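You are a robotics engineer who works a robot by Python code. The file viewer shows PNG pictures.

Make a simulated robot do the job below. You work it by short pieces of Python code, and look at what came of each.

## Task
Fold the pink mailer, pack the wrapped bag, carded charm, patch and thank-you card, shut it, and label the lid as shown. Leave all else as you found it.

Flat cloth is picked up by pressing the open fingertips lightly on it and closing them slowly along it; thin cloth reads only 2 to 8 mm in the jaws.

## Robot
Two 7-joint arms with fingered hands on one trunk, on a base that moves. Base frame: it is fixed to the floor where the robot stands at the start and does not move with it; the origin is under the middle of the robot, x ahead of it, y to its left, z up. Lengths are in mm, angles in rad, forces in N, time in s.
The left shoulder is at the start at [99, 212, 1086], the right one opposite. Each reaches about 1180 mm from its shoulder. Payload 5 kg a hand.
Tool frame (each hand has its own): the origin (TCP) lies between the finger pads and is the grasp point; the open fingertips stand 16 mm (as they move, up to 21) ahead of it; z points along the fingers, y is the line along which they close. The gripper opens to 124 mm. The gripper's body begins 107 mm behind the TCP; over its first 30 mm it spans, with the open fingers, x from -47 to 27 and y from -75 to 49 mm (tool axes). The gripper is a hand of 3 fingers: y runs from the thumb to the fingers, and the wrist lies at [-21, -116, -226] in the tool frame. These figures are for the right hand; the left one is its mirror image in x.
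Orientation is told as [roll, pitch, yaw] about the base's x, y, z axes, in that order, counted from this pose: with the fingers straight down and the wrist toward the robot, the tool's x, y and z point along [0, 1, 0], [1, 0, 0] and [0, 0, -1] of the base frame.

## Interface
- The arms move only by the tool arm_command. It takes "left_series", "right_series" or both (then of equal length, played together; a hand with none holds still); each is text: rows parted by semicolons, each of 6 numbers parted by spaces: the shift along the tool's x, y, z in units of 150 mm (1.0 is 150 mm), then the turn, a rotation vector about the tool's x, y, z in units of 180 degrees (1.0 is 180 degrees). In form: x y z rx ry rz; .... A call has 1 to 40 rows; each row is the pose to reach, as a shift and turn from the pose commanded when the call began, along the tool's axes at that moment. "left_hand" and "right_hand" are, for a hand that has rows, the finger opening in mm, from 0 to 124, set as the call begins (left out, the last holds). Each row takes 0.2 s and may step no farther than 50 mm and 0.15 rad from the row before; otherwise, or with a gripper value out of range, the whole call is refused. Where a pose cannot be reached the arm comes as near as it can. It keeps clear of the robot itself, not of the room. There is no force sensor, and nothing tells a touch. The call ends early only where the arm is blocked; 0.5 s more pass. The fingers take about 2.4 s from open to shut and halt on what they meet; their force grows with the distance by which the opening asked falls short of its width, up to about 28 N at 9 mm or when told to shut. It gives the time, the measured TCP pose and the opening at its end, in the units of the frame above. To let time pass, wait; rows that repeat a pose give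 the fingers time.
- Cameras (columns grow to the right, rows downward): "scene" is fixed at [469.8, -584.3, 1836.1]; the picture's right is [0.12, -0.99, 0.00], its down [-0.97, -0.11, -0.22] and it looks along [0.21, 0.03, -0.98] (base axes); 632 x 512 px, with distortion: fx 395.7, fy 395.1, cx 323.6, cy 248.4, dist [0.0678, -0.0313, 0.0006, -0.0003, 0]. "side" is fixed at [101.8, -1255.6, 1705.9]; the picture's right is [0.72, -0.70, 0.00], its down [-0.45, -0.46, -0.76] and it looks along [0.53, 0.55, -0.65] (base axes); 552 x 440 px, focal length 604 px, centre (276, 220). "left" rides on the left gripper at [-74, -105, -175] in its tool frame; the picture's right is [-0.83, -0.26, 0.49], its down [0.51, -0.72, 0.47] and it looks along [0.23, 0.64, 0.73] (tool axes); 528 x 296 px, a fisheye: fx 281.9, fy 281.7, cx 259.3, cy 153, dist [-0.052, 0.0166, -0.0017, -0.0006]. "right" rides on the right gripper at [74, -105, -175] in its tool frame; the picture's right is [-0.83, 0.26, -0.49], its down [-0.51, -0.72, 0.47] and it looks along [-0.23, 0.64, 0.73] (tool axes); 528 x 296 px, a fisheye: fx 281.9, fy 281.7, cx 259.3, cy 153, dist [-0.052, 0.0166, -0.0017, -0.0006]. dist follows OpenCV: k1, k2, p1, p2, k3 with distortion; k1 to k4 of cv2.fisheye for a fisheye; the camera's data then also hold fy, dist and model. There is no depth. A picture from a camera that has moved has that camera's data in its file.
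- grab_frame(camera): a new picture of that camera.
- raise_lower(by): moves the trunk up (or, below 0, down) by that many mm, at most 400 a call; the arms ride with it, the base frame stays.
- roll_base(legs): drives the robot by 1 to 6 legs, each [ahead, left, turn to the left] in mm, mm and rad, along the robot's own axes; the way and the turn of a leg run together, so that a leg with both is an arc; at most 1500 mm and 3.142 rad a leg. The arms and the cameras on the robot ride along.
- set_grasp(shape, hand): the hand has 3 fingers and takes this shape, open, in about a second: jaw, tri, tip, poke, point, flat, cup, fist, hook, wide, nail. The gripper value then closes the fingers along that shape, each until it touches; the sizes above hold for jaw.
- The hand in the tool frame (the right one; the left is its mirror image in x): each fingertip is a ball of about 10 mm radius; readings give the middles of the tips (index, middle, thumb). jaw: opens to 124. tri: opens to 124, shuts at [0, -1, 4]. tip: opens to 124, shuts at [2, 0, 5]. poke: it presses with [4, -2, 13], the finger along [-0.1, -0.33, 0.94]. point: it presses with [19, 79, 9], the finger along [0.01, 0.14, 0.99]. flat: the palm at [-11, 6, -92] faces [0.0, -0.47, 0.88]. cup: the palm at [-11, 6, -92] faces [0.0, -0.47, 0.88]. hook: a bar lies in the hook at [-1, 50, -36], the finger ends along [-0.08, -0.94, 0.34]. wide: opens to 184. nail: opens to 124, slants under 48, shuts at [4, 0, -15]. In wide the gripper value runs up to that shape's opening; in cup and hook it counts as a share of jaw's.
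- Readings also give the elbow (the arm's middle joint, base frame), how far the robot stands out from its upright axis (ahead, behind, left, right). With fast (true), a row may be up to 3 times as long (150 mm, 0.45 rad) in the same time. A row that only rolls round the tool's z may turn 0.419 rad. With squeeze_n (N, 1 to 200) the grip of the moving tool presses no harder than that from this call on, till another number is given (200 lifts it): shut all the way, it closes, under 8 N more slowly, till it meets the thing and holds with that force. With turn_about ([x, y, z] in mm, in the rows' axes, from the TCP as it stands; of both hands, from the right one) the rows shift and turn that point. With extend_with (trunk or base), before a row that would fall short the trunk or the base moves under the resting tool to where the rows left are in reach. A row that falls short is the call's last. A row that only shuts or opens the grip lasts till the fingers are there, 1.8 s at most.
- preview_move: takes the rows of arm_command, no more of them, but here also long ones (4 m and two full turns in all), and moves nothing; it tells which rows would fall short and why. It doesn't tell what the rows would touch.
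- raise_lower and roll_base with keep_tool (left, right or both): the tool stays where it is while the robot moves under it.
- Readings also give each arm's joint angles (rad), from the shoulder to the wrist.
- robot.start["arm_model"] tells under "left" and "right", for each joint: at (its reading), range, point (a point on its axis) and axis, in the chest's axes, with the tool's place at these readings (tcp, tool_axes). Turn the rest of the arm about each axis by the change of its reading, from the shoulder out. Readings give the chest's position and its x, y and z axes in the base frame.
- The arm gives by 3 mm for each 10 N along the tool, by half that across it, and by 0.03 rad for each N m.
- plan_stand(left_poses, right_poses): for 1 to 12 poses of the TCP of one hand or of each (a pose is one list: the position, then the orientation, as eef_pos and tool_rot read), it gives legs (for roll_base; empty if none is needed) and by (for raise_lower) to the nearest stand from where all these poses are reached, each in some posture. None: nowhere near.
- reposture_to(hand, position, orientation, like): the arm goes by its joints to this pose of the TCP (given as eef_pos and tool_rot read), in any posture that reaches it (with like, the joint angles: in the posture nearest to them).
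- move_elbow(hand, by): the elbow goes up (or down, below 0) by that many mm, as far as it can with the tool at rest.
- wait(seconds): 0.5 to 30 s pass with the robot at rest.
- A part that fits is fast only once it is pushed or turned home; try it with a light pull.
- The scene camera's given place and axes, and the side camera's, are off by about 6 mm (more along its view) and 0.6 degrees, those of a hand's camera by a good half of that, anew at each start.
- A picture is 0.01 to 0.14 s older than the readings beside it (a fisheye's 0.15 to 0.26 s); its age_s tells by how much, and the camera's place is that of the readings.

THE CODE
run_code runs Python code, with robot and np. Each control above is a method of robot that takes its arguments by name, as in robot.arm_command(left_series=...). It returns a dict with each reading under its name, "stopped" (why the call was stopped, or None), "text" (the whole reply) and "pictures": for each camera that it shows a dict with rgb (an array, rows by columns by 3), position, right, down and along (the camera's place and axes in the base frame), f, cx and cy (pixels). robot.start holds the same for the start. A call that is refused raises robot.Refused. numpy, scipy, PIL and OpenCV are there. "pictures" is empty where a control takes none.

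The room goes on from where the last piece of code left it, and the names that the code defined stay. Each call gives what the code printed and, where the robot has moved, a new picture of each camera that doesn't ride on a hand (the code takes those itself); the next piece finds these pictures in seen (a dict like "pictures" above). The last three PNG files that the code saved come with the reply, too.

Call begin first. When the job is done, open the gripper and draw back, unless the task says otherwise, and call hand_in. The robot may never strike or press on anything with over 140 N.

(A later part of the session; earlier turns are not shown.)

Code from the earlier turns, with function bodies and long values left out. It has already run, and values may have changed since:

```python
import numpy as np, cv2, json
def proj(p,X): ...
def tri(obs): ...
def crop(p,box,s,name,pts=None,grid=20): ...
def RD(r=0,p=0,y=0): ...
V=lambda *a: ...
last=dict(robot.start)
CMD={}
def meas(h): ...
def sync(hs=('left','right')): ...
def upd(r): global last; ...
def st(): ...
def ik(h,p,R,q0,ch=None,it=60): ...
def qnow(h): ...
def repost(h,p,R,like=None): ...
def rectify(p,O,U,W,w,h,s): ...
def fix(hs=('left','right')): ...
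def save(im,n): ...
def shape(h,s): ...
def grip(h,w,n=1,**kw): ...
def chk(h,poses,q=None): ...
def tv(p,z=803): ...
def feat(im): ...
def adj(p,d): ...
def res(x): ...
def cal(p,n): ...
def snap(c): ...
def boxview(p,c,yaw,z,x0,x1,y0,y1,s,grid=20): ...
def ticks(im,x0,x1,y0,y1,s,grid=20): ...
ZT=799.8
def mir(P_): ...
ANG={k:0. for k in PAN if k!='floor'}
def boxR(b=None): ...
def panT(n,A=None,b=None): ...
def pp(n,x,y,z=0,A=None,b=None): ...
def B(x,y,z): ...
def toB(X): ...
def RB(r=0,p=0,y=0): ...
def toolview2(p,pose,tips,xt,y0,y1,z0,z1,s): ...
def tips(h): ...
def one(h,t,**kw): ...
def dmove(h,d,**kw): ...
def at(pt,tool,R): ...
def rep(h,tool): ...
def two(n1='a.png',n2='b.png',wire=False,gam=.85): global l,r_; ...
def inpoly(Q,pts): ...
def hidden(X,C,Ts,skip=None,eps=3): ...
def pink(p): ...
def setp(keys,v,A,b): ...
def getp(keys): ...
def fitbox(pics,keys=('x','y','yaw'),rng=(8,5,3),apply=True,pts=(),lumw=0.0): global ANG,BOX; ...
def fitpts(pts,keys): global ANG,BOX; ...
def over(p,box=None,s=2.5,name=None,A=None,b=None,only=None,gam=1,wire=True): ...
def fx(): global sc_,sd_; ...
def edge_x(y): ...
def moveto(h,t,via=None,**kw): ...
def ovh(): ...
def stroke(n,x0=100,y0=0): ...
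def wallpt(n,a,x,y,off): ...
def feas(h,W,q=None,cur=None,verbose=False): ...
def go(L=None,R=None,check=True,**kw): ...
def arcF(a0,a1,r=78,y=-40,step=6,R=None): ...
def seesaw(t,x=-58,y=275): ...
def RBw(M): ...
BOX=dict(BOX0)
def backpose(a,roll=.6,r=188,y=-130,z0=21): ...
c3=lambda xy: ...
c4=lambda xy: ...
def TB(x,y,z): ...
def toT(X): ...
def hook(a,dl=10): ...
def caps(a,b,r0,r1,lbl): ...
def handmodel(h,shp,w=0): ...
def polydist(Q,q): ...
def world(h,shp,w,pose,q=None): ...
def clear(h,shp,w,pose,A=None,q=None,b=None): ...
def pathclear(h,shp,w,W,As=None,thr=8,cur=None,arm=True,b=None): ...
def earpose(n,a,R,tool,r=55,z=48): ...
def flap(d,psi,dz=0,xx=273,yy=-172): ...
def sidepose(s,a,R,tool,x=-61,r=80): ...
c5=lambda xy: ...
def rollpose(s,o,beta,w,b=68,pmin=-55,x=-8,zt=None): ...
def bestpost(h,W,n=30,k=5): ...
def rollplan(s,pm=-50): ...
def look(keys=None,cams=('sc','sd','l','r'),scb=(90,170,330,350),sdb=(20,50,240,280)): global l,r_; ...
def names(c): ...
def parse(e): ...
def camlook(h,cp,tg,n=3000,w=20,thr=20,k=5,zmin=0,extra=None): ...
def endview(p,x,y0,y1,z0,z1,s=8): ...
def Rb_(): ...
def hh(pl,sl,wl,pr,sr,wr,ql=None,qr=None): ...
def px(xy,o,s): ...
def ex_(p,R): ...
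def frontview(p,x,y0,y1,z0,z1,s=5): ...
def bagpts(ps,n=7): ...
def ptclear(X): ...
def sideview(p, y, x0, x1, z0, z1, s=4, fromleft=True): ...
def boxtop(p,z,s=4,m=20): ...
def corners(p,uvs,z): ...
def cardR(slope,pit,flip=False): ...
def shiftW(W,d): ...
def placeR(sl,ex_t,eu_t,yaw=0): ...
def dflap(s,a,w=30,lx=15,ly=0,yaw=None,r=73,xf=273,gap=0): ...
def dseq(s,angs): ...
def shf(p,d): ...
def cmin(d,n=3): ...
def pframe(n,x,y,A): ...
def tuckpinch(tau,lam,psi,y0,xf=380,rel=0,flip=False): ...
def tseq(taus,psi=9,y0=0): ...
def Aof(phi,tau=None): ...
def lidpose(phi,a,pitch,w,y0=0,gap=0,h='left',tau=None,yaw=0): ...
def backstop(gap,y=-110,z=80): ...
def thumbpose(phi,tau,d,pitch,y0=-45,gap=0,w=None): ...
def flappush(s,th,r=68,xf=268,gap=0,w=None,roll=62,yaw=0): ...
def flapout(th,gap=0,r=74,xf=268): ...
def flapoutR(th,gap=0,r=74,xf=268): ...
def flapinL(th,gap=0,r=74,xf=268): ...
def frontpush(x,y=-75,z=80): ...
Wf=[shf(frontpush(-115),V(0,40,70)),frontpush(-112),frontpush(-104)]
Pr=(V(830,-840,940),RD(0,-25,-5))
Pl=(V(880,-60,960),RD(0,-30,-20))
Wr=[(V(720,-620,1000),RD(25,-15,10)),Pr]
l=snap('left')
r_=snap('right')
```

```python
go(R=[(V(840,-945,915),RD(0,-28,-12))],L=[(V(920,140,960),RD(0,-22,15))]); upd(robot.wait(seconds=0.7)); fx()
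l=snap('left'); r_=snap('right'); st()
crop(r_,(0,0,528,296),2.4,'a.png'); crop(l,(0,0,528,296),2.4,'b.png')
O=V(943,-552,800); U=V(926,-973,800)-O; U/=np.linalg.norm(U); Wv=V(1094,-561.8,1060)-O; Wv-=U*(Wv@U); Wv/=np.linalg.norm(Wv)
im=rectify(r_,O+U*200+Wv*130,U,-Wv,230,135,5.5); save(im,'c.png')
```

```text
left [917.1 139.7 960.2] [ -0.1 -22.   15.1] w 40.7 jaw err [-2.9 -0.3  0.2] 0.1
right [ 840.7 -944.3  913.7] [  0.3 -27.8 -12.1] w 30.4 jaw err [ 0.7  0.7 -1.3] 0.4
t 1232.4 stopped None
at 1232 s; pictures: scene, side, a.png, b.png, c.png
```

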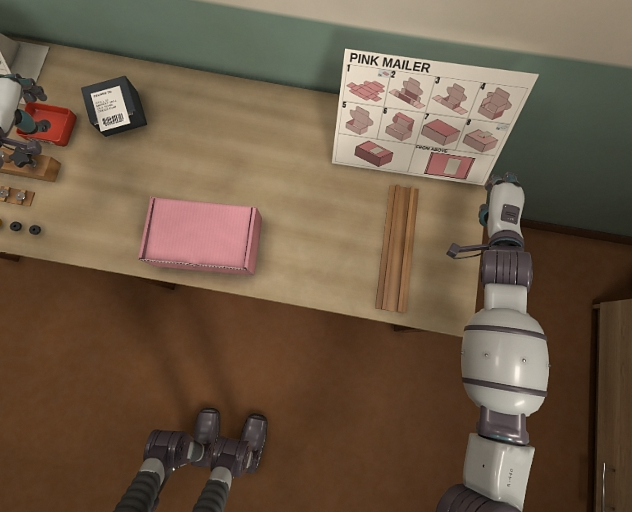

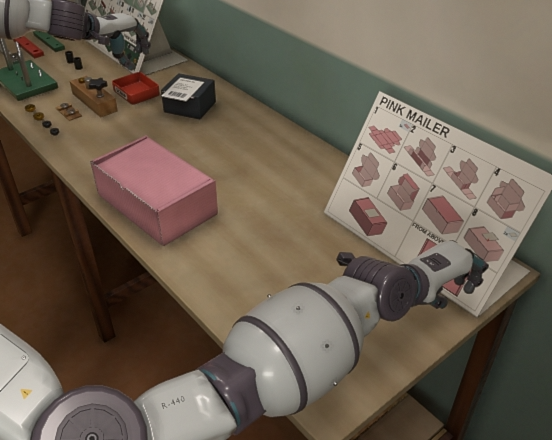

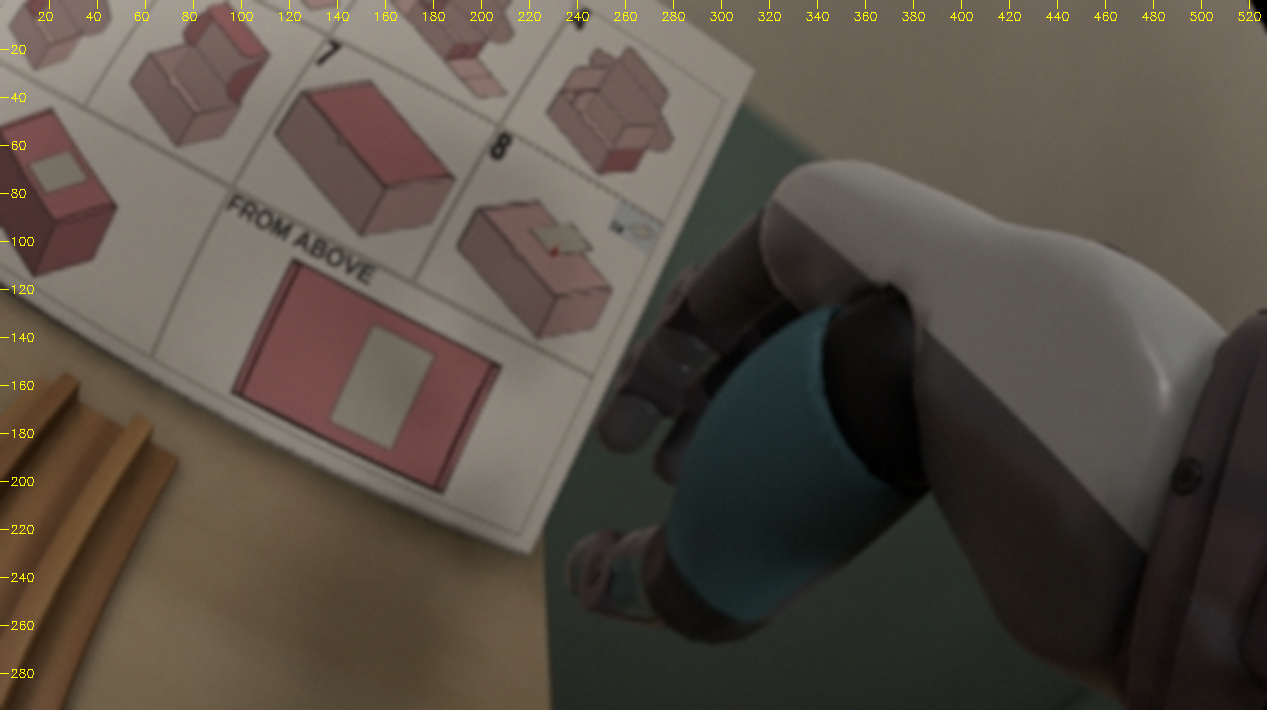

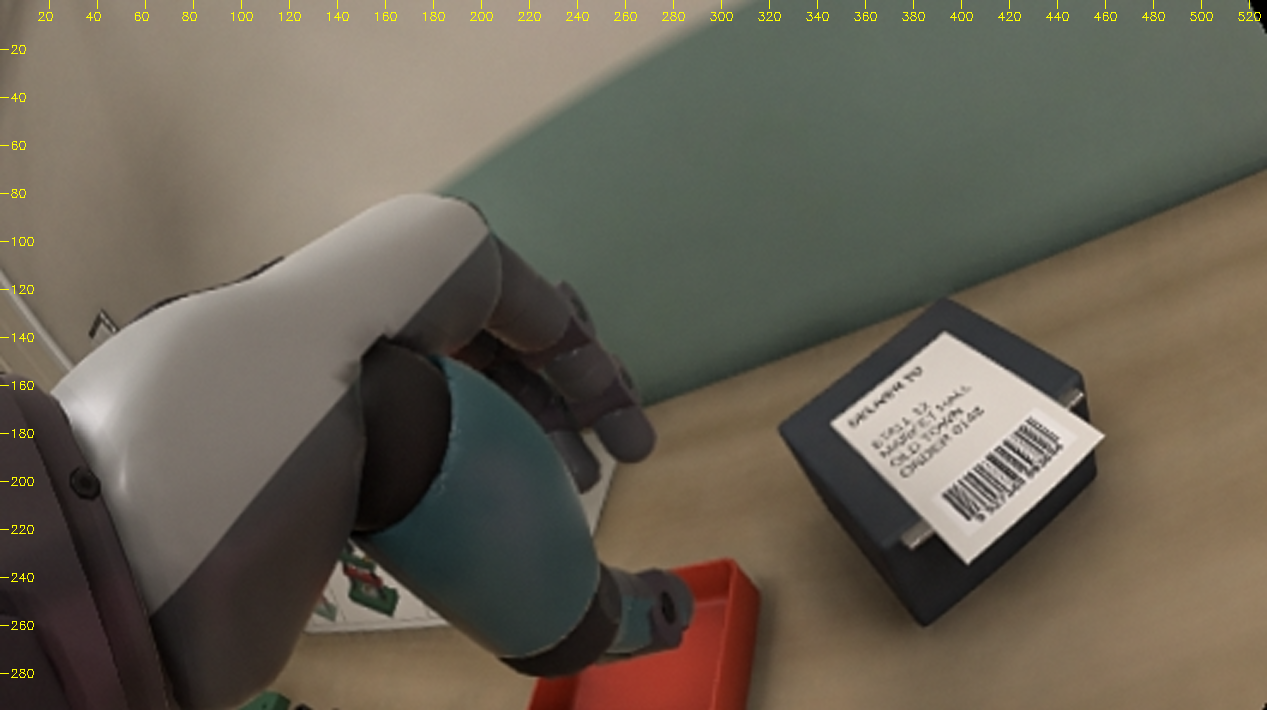

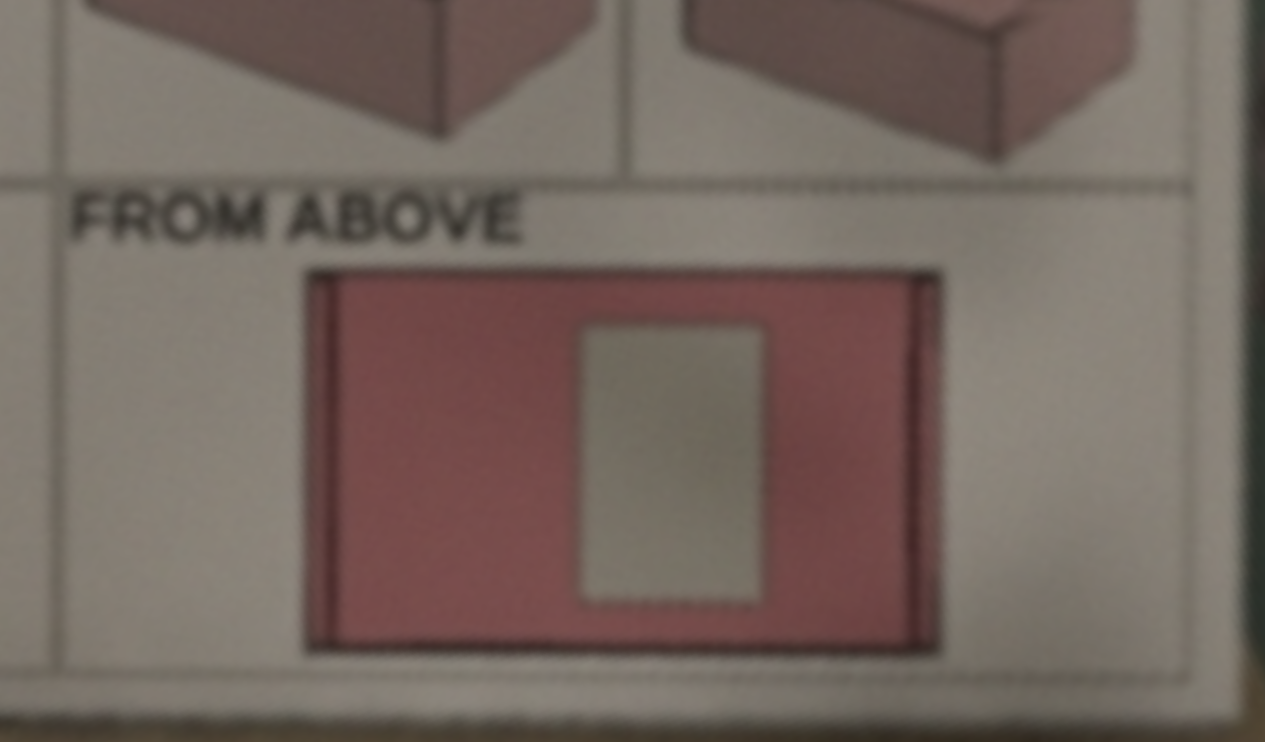

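```python
lab_l=l; lab_sc=sc_; lab_sd=sd_
crop(l,(315,115,470,270),7,'a.png'); crop(sc_,(72,68,156,144),14,'b.png'); crop(sd_,(152,64,226,126),15,'c.png')
go(R=[(V(740,-800,1000),RD(0,-20,0)),(V(640,-560,1020),RD(0,-25,45))])
```

```text
at 1236 s; pictures: scene, side, a.png, b.png, c.png
```

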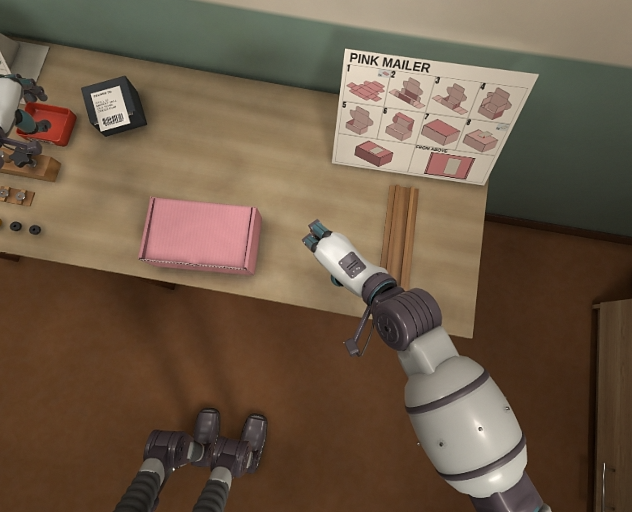

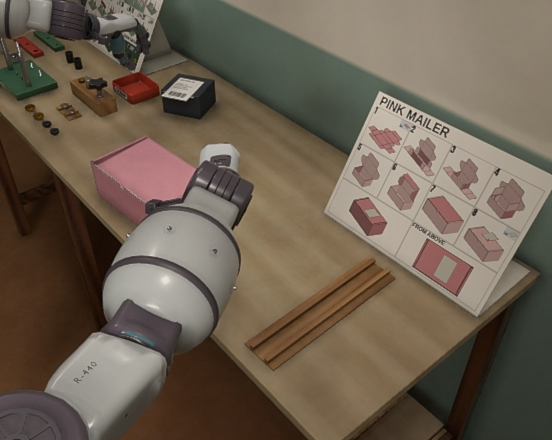

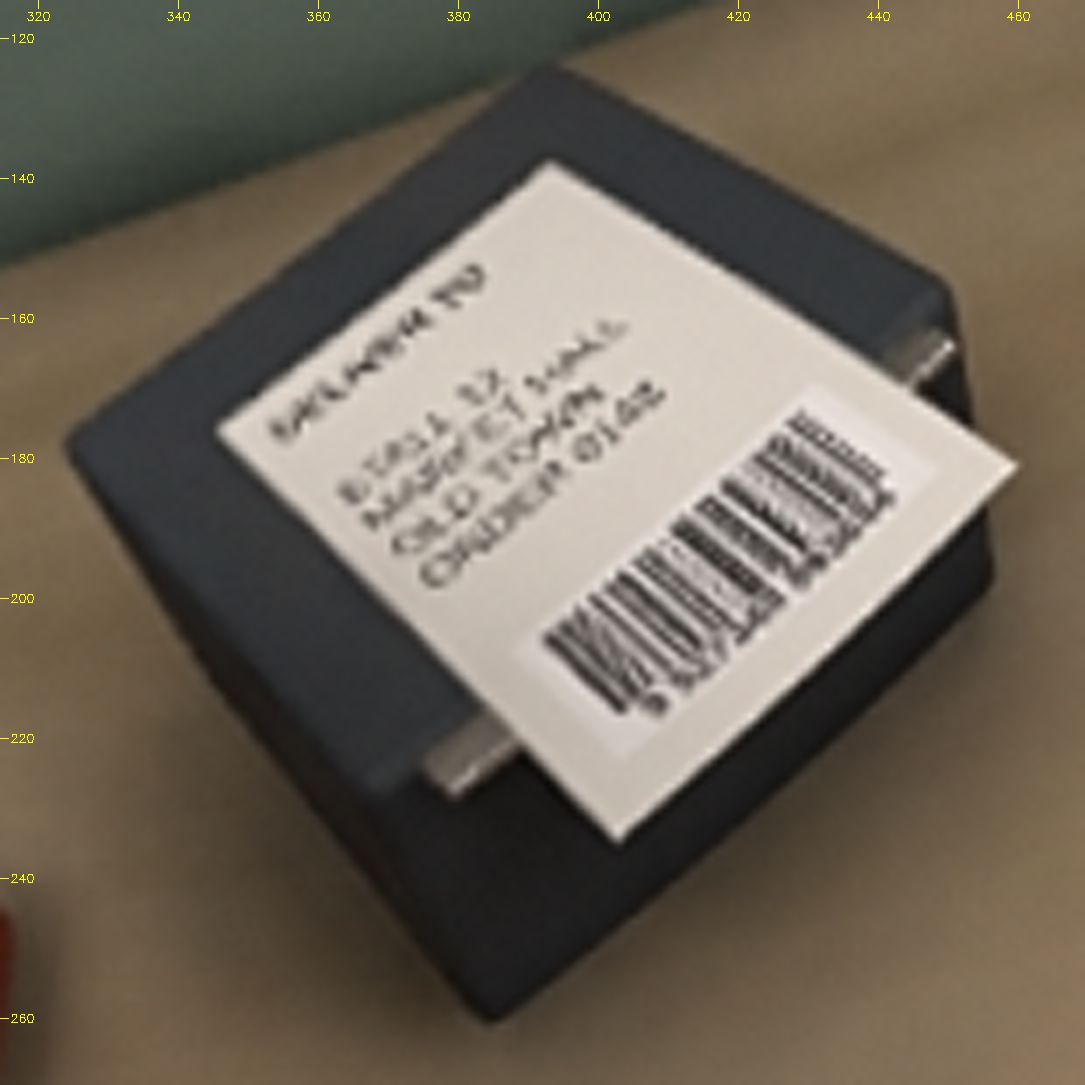

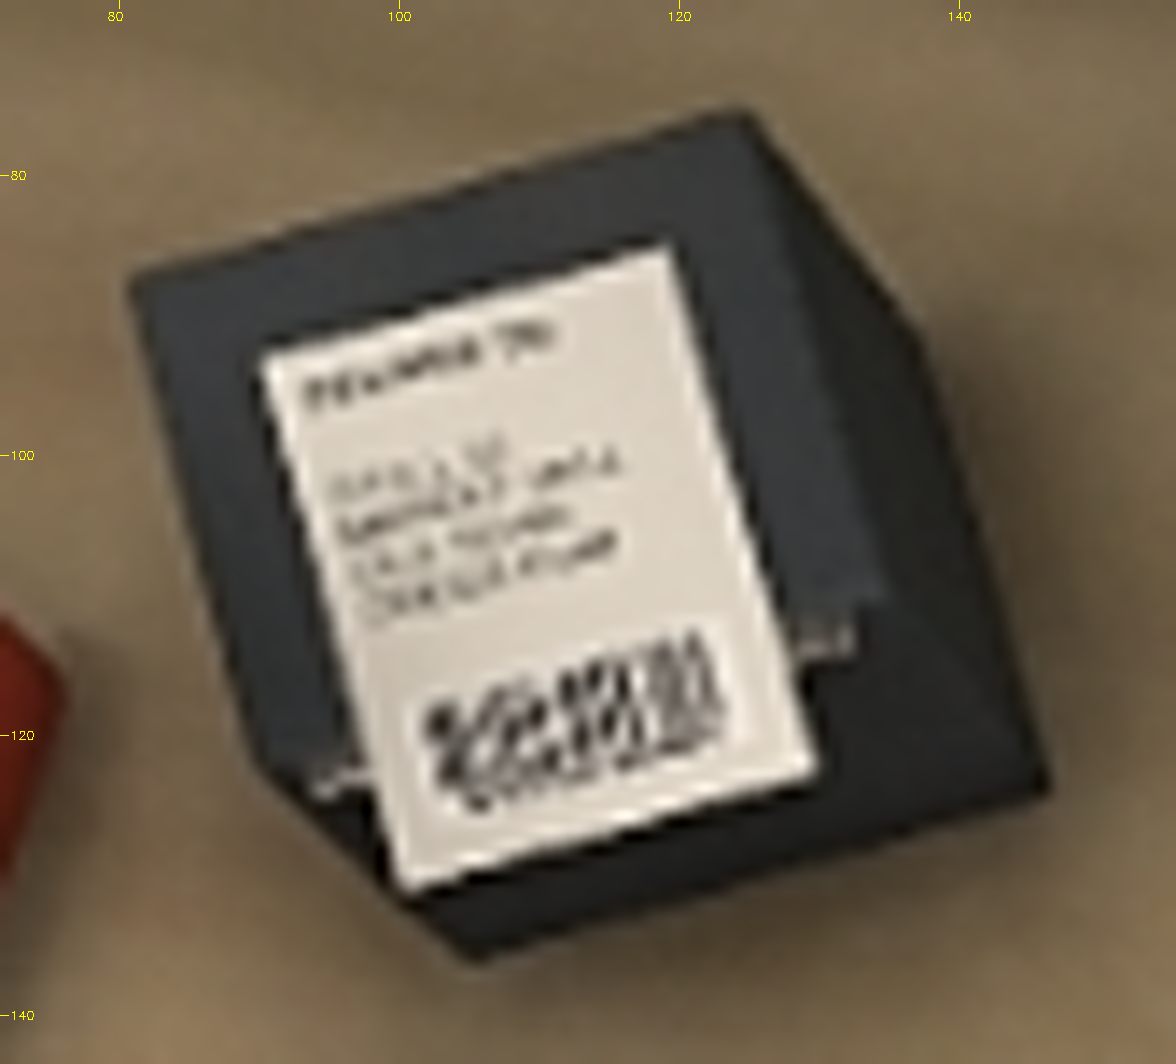

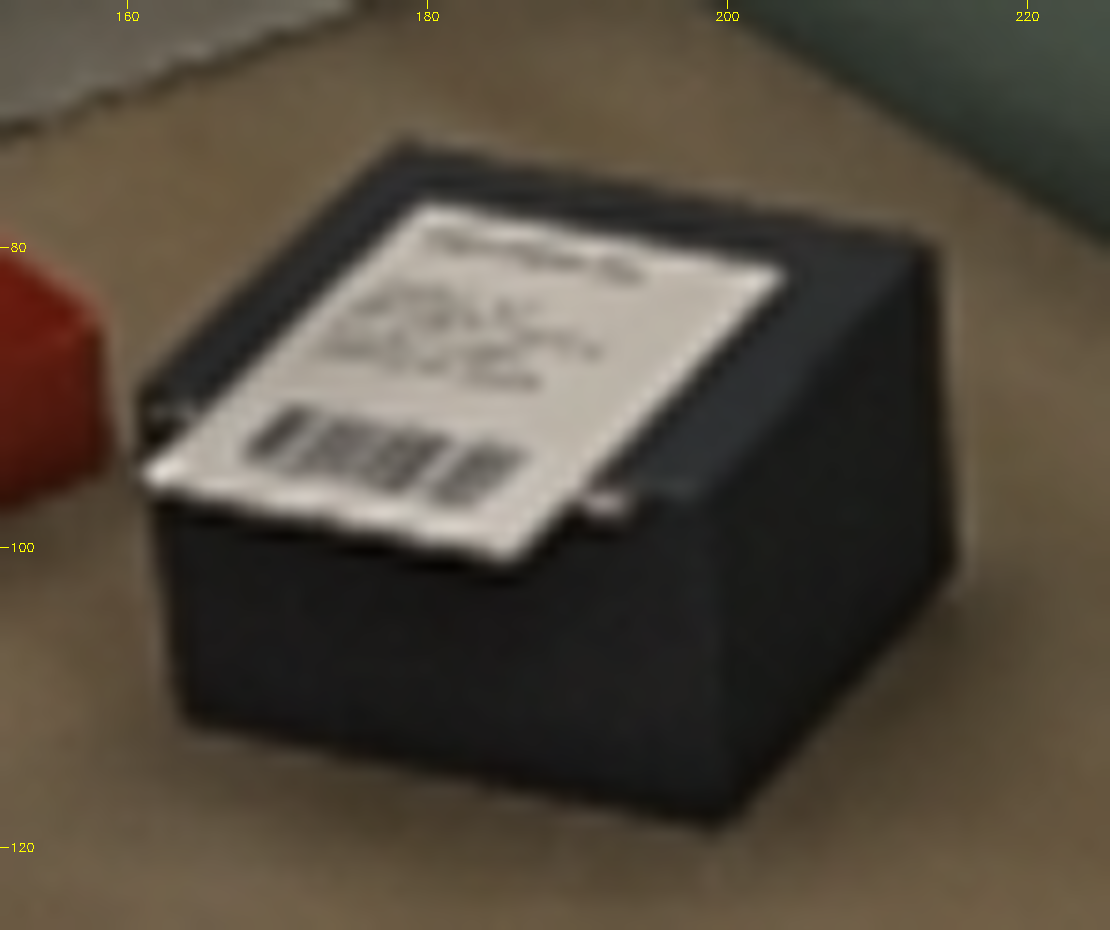

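```python
obs={'BL':((214,430),(260,354),(422,202)),'BR':((551,159),(668,245),(786,268)),'FR':((1021,466),(819,772),(510,563)),'FL':((619,845),(404,895),(140,478)),
     'dFRb':((995,580),(1053,793),(722,830)),'dFLb':((492,1027),(476,968),(184,720)),'dBR':((548,60),(742,103),(935,243)),'dBL':((63,442),(125,282),(400,140)),
     'dFR':((945,283),(883,592),(705,490)),'dFL':((375,790),(256,762),(140,395)),'barR':((957,345),(855,648),(625,510)),'barL':((455,800),(318,798),(155,415))}
LP={}
for k,(a,b,c) in obs.items():
    ua=px(a,(315,115),7); ub=px(b,(72,68),14); uc=px(c,(152,64),15)
    X,e=tri([(lab_l,ua),(lab_sc,ub),(lab_sd,uc)]); X2,e2=tri([(lab_sc,ub),(lab_sd,uc)]); X3,e3=tri([(lab_l,ua),(lab_sc,ub)])
    LP[k]=X; print(k,np.round(X,1),e,np.round(X2,1),np.round(X3,1))
ex=(LP['BL']+LP['BR']-LP['FL']-LP['FR'])/2; ey=(LP['BL']+LP['FL']-LP['BR']-LP['FR'])/2
print(np.linalg.norm(ex),np.linalg.norm(ey),np.degrees(np.arctan2(ex[1],ex[0])),np.degrees(np.arctan2(ey[1],ey[0]))-90,ex[2],ey[2])
Lc=sum(LP[k] for k in ('BL','BR','FL','FR'))/4; exn=ex/np.linalg.norm(ex); eyn=ey/np.linalg.norm(ey)
for k in LP: print(k,np.round([(LP[k]-Lc)@exn,(LP[k]-Lc)@eyn,LP[k][2]-ZT],1))
print(Lc)
```

```text
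BL [1026.1   96.   874.4] [0.6, 0.8, 0.7] [1025.3   94.6  875.9] [1027.8   96.8  872.3]
BR [1059.5   26.5  874.5] [0.4, 0.4, 0.7] [1058.5   25.   876. ] [1059.7   26.7  873.8]
FR [956.  -22.9 872.5] [0.6, 0.5, 1.0] [956.7 -21.7 871. ] [956.3 -23.1 873. ]
FL [921.8  45.4 874.3] [0.3, 0.4, 0.5] [921.   44.  875.5] [922.   45.7 873.3]
dFRb [994.7 -26.7 800.8] [0.2, 0.3, 0.2] [994.2 -27.3 801.5] [995.  -26.7 800.1]
dFLb [944.3  78.  799.7] [0.8, 1.2, 1.2] [942.5  74.6 802.8] [945.3  79.1 796.7]
dBR [1091.9   20.3  871.5] [0.4, 0.6, 0.4] [1092.7   21.3  870.7] [1092.2   20.3  871.4]
dBL [1040.9  125.6  871.3] [0.5, 0.8, 1.2] [1040.2  124.4  872.5] [1039.9  125.4  871.6]
dFR [996.3 -26.2 871.6] [0.3, 1.3, 1.5] [995.1 -27.8 873.3] [995.3 -25.9 871.6]
dFL [945.6  78.5 870.7] [0.6, 1.0, 0.6] [947.3  81.5 868.2] [944.4  77.6 873.1]
barR [982.4 -23.  872.2] [0.4, 0.8, 0.6] [981.2 -24.6 873.7] [983.4 -23.1 871.1]
barL [939.8  66.5 871.9] [0.9, 0.2, 0.9] [939.3  65.1 873.4] [940.3  67.1 870.3]
115.36566002577685 76.7493986940289 25.7095833719496 26.16369483275838 1.0851214921905807 0.8959154555330429
BL [57.7 38.1 74.6]
BR [ 57.7 -39.   74.7]
FR [-57.1 -37.8  72.7]
FL [-58.3  38.7  74.5]
dFRb [-24.5 -59.    1. ]
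dFLb [-24.5  57.1  -0.1]
dBR [ 84.1 -58.9  71.7]
dBL [83.8 58.1 71.5]
dFR [-22.2 -58.4  71.8]
dFL [-22.5  57.9  70.9]
barR [-33.3 -49.5  72.4]
barL [-32.9  49.6  72.1]
[990.8  36.2 873.9]
at 1236 s; pictures: none, as the robot has not moved
```

```python
LYAW=25.9; LC=V(990.8,36.2,873.5)
def flipR(yaw,tilt):
    # tool z along the label (yaw), nose down by tilt; tool y (to the fingers) points down
    z=V(np.cos(np.radians(yaw))*np.cos(np.radians(tilt)),np.sin(np.radians(yaw))*np.cos(np.radians(tilt)),-np.sin(np.radians(tilt)))
    x=V(np.sin(np.radians(yaw)),-np.cos(np.radians(yaw)),0); y=np.cross(z,x)
    return np.c_[x,y,z]
Rp=flipR(LYAW,0); print(np.round(Rp,2))
DEP=12
PG=LC-Rp[:,2]*(57.6-DEP)
PICK=(PG-Rp[:,2]*4.3,Rp)
Rq=flipR(1,20); PLACE=(B(57.6,-19.7,98.5)-Rq[:,2]*(115.2-DEP+4.3),Rq)
WLb=[(PICK[0]-Rp[:,2]*70+V(0,0,40),Rp),(PICK[0]-Rp[:,2]*40,Rp),PICK,shf(PICK,V(0,0,40)),(PICK[0]+V(-120,-80,110),flipR(15,10)),shf(PLACE,V(0,0,50)),PLACE,shf(PLACE,V(-50,0,0))]
print(np.round(PICK[0],1),np.round(PLACE[0],1))
for h in ('left','right'):
    print(h); r=bestpost(h,WLb,n=40,k=5)
    print(r if r is None else str(r)[:600])
print(np.round(qnow('left'),2),np.round(qnow('right'),2))
```

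```text
[[ 0.4  0.   0.9]
 [-0.9 -0.   0.4]
 [ 0.  -1.  -0. ]]
[945.9  14.4 873.5] [ 635.5 -276.7  935.1]
left
0.18 1057 [1.44, 0.63, -1.39, 1.64, 0.21, -1.42, -1.55] [1.41, 0.44, -1.48, 2.24, 0.5, -1.83, -1.51]
0.10 1181 [1.77, 0.62, -1.86, 1.64, -2.73, 1.33, 1.87] [1.8, 0.41, -1.84, 2.24, -2.44, 1.61, 1.94]
0.10 830 [0.78, -0.1, -0.1, 1.64, -0.53, -1.24, -2.61] [0.41, -0.25, -0.56, 2.24, -0.51, -1.82, -2.85]
0.06 1156 [1.69, 0.63, -1.75, 1.64, -2.78, 1.36, 1.8] [1.71, 0.43, -1.75, 2.24, -2.48, 1.67, 1.87]
0.05 823 [0.79, -0.03, -0.17, 1.64, -0.49, -1.28, -2.54] [0.47, -0.16, -0.61, 2.24, -0.44, -1.87, -2.76]
[(np.float64(0.18102026294928764), np.float64(1057.0221435071055), array([ 1.4,  0.6, -1.4,  1.6,  0.2, -1.4, -1.6]), array([ 1.4,  0.4, -1.5,  2.2,  0.5, -1.8, -1.5])), (np.float64(0.10358334476585496), np.float64(1180.7809841800888), array([ 1.8,  0.6, -1.9,  1.6, -2.7,  1.3,  1.9]), array([ 1.8,  0.4, -1.8,  2.2, -2.4,  1.6,  1.9])), (np.float64(0.09514074301556441), np.float64(829.6374364530302), array([ 0.8, -0.1, -0.1,  1.6, -0.5, -1.2, -2.6]), array([ 0.4, -0.2, -0.6,  2.2, -0.5, -1.8, -2.9])), (np.float64(0.058095511995469806), np.float64(1156.1353336868183), array([ 1.7,  0.6, -1.7,  
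right
0.19 1033 [1.44, 0.15, -1.4, 1.4, 0.3, -0.93, -2.14] [1.29, 0.58, -1.35, 2.32, 0.45, -1.78, -1.7]
0.19 1097 [1.59, 0.16, -1.62, 1.4, 0.37, -0.88, -1.94] [1.56, 0.6, -1.61, 2.32, 0.56, -1.66, -1.49]
0.19 1131 [1.69, 0.15, -1.76, 1.4, 0.4, -0.84, -1.81] [1.73, 0.58, -1.78, 2.32, 0.62, -1.58, -1.36]
0.07 920 [1.23, 0.08, -1.1, 1.4, 0.2, -0.99, -2.42] [0.94, 0.45, -1.0, 2.32, 0.24, -1.9, -2.04]
0.07 919 [1.23, 0.08, -1.09, 1.4, 0.2, -0.99, -2.42] [0.94, 0.45, -0.99, 2.32, 0.23, -1.9, -2.04]
[(np.float64(0.18993678538045922), np.float64(1033.3318165885155), array([ 1.4,  0.1, -1.4,  1.4,  0.3, -0.9, -2.1]), array([ 1.3,  0.6, -1.3,  2.3,  0.5, -1.8, -1.7])), (np.float64(0.18989983483502737), np.float64(1096.599076633671), array([ 1.6,  0.2, -1.6,  1.4,  0.4, -0.9, -1.9]), array([ 1.6,  0.6, -1.6,  2.3,  0.6, -1.7, -1.5])), (np.float64(0.18987655343495513), np.float64(1131.1369831479708), array([ 1.7,  0.1, -1.8,  1.4,  0.4, -0.8, -1.8]), array([ 1.7,  0.6, -1.8,  2.3,  0.6, -1.6, -1.4])), (np.float64(0.06869508667007795), np.float64(919.9590922811547), array([ 1.2,  0.1, -1.1,  1.
[ 1.8  1.  -1.7  1.6  0.4 -0.9  1.5] [ 0.7  1.4 -0.5  2.1  1.8 -0.5 -0.5]
at 1236 s; pictures: none, as the robot has not moved
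```

```python
go(L=[(V(850,20,1080),RD(0,-25,15))])
PF=(V(850,-30,1060),flipR(LYAW,10))
qlike=ik('left',PF[0],PF[1],np.array([1.6,0.65,-1.6,1.9,0.25,-1.3,-1.4]))
print(qlike)
```

```text
(array([ 1.8,  0.7, -1.5,  1.8,  0.7, -1.6, -1.6]), True)
at 1237 s; pictures: scene, side
```

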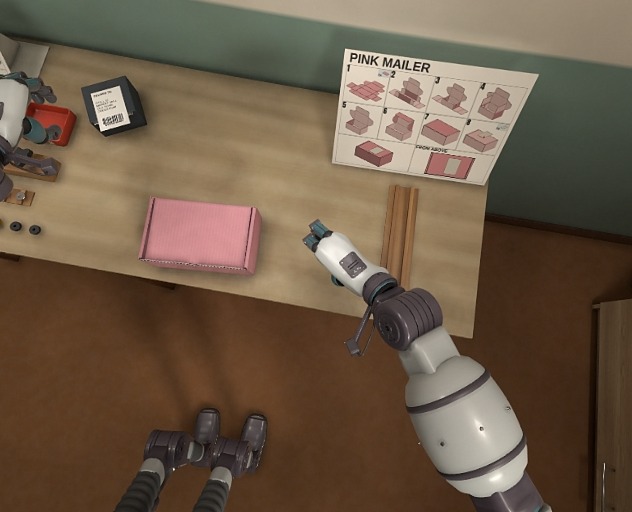

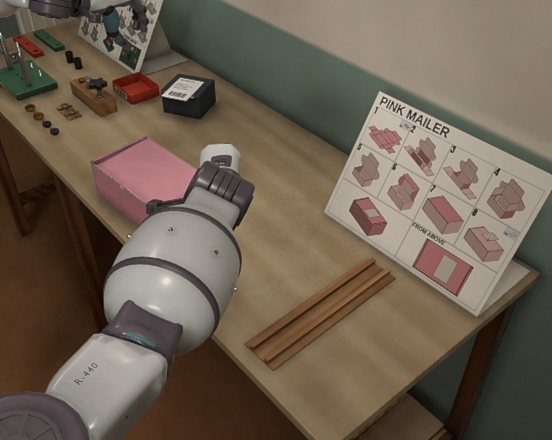

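```python
repost('left',PF[0],PF[1],like=[float(x) for x in qlike[0]]); sync(['left']); st()
print(np.round(qnow('left'),2),last['left_elbow'])
print(feas('left',WLb,verbose=True))
pathclear('left','jaw',24,WLb[:3],thr=20)
```

```text
left [ 850.6  -29.4 1060.2] [  -0.9   80.2 -154.9] w 40.7 jaw err [0. 0. 0.] 0.0
right [ 639.9 -558.7 1019.5] [ -0.1 -25.1  44.8] w 30.4 jaw err [-0.1  1.3 -0.5] 0.3
t 1242.2 stopped None
[ 1.8  0.7 -1.5  1.8  0.7 -1.6 -1.6] [458.0, 246.8, 1216.3]
left ok margin 0.28 lowest elbow 1127 [1.6, 0.44, -1.65, 2.24, 0.61, -1.73, -1.36]
True
left clear: middle1/table 12@1, middle2/table 12@1, flange/oL 18@1, flange/rL 19@1
at 1242 s; pictures: scene, side
```

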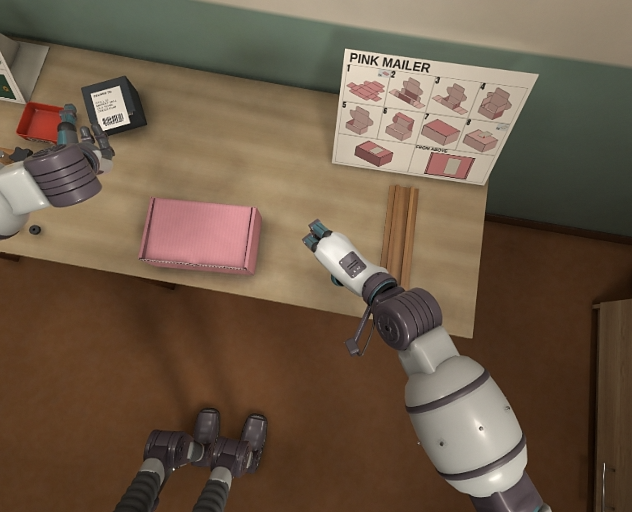

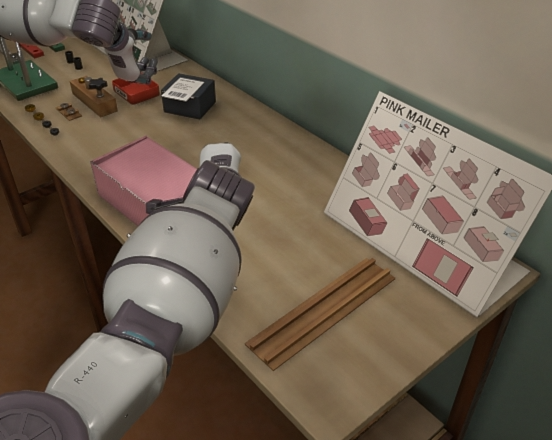

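```python
Rp=flipR(LYAW,5); ex_l=V(np.cos(np.radians(LYAW)),np.sin(np.radians(LYAW)),0)
DEP=11.5; PG=LC-ex_l*(57.6-DEP); PG[2]=873.0
PICK=(PG-Rp@V(2,-1.3,4.3),Rp)
Wp=[(PICK[0]-ex_l*45+V(0,0,60),Rp),(PICK[0]-ex_l*32,Rp)]
pathclear('left','jaw',24,Wp+[PICK],thr=25)
go(L=Wp[:1],lh=24,squeeze_n=12); upd(robot.wait(seconds=0.5)); fix(['left'])
go(L=Wp[1:],ds=10,hold=1); upd(robot.wait(seconds=0.5)); st()
print(np.round(tips('left'),1),np.round([[(t-LC)@ex_l,t[2]-LC[2]] for t in tips('left')],1))
fx(); l=snap('left')
LAB=[LP[k] for k in ('BL','BR','FR','FL')]
crop(l,(0,0,528,296),2.4,'a.png',pts=[proj(l,X) for X in LAB]); crop(sd_,(90,30,230,140),8,'b.png',pts=[proj(sd_,X) for X in LAB]); crop(sc_,(60,60,180,200),7,'c.png')
```

```text
left clear: middle1/table 14@1, middle2/table 14@1
left [916.9   0.7 875. ] [   3.4   85.  -150.2] w 24.9 jaw err [ 1.2 -1.3  2.9] 0.5
right [ 639.6 -559.9 1019.1] [ -0.1 -25.1  44.8] w 30.4 jaw err [-0.4  0.1 -0.9] 0.3
t 1247.1 stopped None
[[916.6   9.9 853.6]
 [927.  -12.5 852.7]
 [921.7   3.3 897. ]] [[-78.3 -19.9]
 [-78.7 -20.8]
 [-76.6  23.5]]
Traceback (most recent call last):
  File "code236", line 11, in <module>
    crop(l,(0,0,528,296),2.4,'a.png',pts=[proj(l,X) for X in LAB]); crop(sd_,(90,30,230,140),8,'b.png',pts=[proj(sd_,X) for X in LAB]); crop(sc_,(60,60,180,200),7,'c.png')
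    ~~~~^^^^^^^^^^^^^^^^^^^^^^^^^^^^^^^^^^^^^^^^^^^^^^^^^^^^^^^^^^
  File "code2", line 46, in crop
    for u,v in np.atleast_2d(pts):
        ^^^
ValueError: not enough values to unpack (expected 2, got 1)
at 1247 s; pictures: scene, side
```

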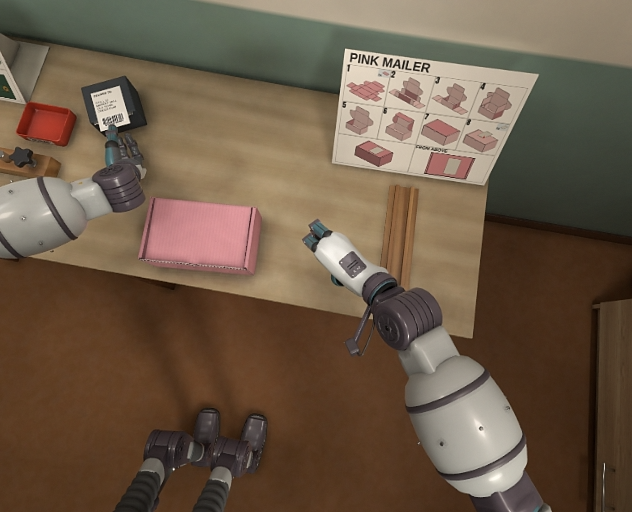

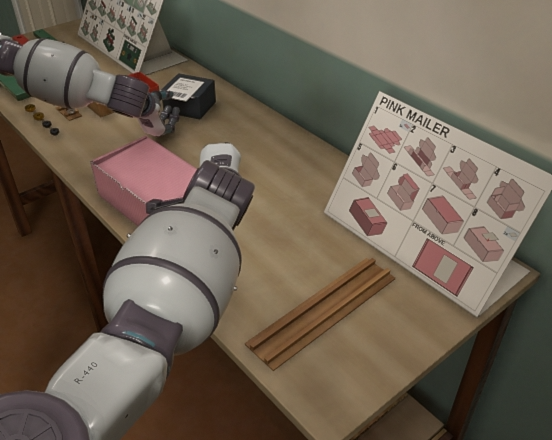

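```python
fix(['left']); upd(robot.wait(seconds=0.5)); st(); fx(); l=snap('left')
def P2(p,Xs): return np.array([np.ravel(proj(p,X)) for X in Xs])
print(np.round([[(t-LC)@ex_l,t[2]-LC[2]] for t in tips('left')],1))
crop(l,(140,60,440,296),4,'a.png',pts=P2(l,LAB)); crop(sd_,(110,50,230,150),9,'b.png',pts=P2(sd_,LAB))
```

```text
left [916.1   4.6 870.9] [  -2.2   85.3 -156.6] w 24.9 jaw err [ 0.4  2.6 -1.2] 0.5
right [ 639.5 -559.8 1019.1] [ -0.1 -25.1  44.8] w 30.4 jaw err [-0.5  0.2 -0.9] 0.3
t 1248.2 stopped None
[[-77.1 -23.9]
 [-77.8 -25. ]
 [-75.7  19.4]]
at 1248 s; pictures: scene, side, a.png, b.png
```

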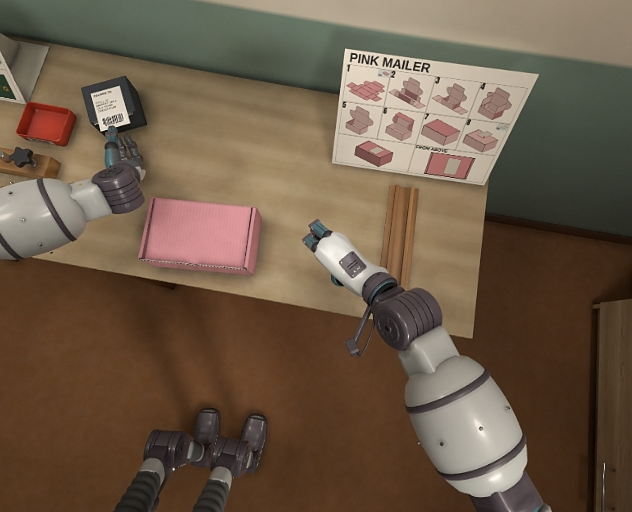

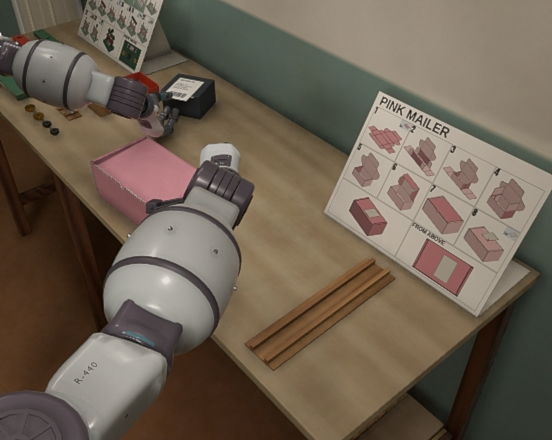

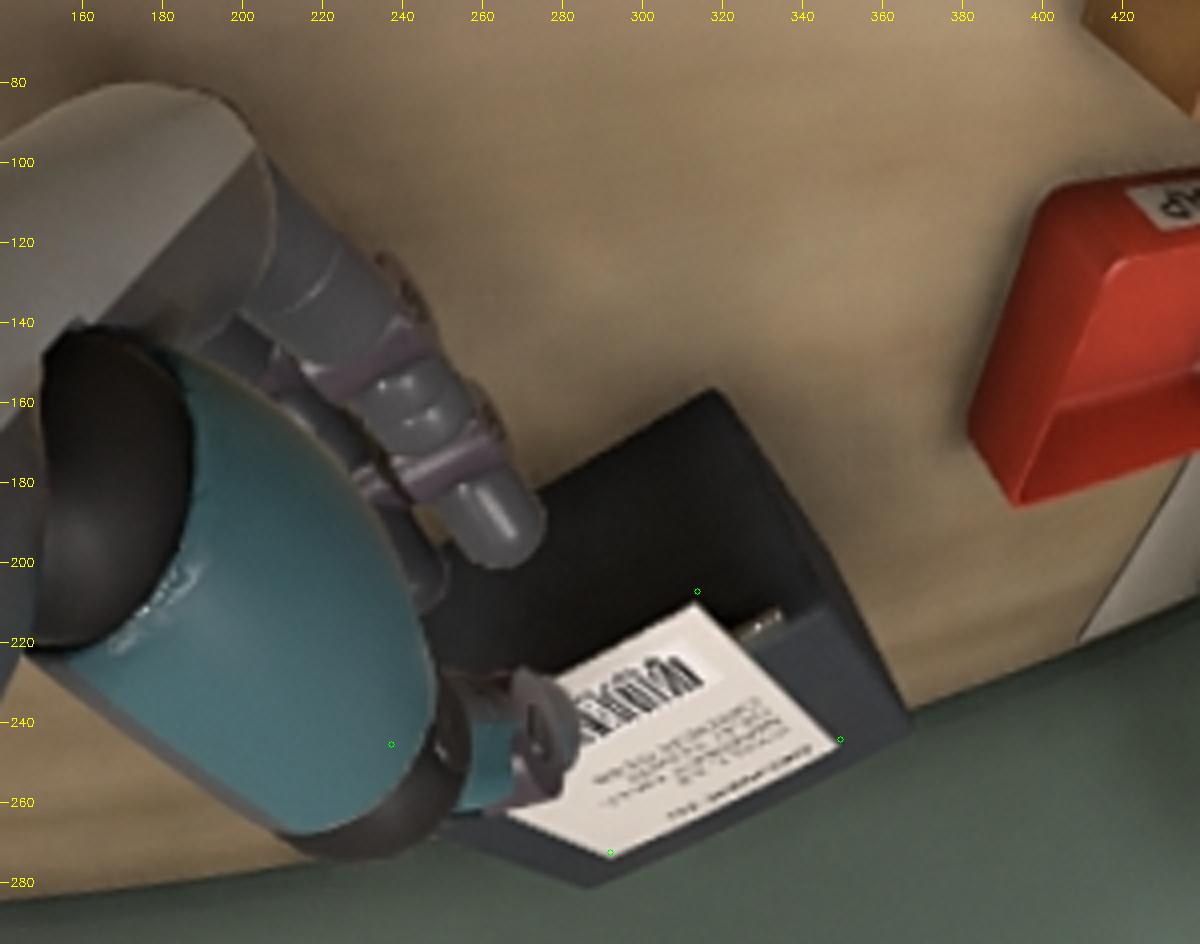

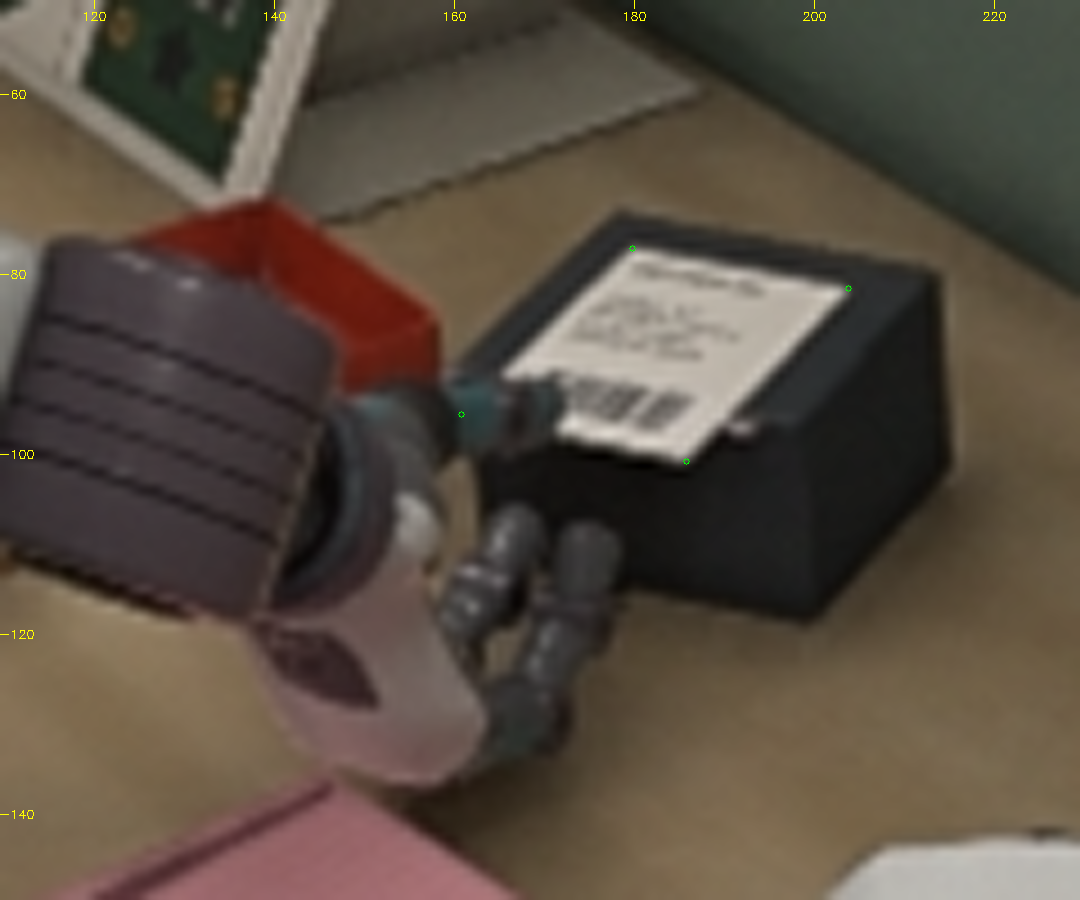

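```python
go(L=[shf(PICK,V(0,-1,1.5))],ds=4,hold=2); upd(robot.wait(seconds=0.5))
print(np.round([[(t-LC)@ex_l,t[2]-LC[2]] for t in tips('left')],1))
grip('left',0,n=3,squeeze_n=12); st()
print(last['left_fingertips'],np.round([[(t-LC)@ex_l,t[2]-LC[2]] for t in tips('left')],1))
fx(); l=snap('left')
crop(l,(140,60,440,296),4,'a.png',pts=P2(l,LAB)); crop(sd_,(110,50,230,150),9,'b.png',pts=P2(sd_,LAB)); crop(sc_,(66,60,166,170),9,'c.png',pts=P2(sc_,LAB))
```

```text
[[-47.9 -22.6]
 [-48.6 -23.7]
 [-46.5  20.7]]
left [943.8  16.2 874.4] [  -1.9   85.4 -156.2] w 1.9 jaw err [-0.7  1.3  0.8] 0.5
right [ 639.3 -559.9 1019. ] [ -0.1 -25.1  44.8] w 30.4 jaw err [-0.7  0.1 -1. ] 0.3
t 1252.6 stopped None
[[-7.2, 5.4, 2.6], [16.0, 7.6, 3.8], [-0.4, -10.3, 2.9]] [[-48.8  -4.7]
 [-47.9  -7. ]
 [-47.3  10.9]]
at 1253 s; pictures: scene, side, a.png, b.png, c.png
```

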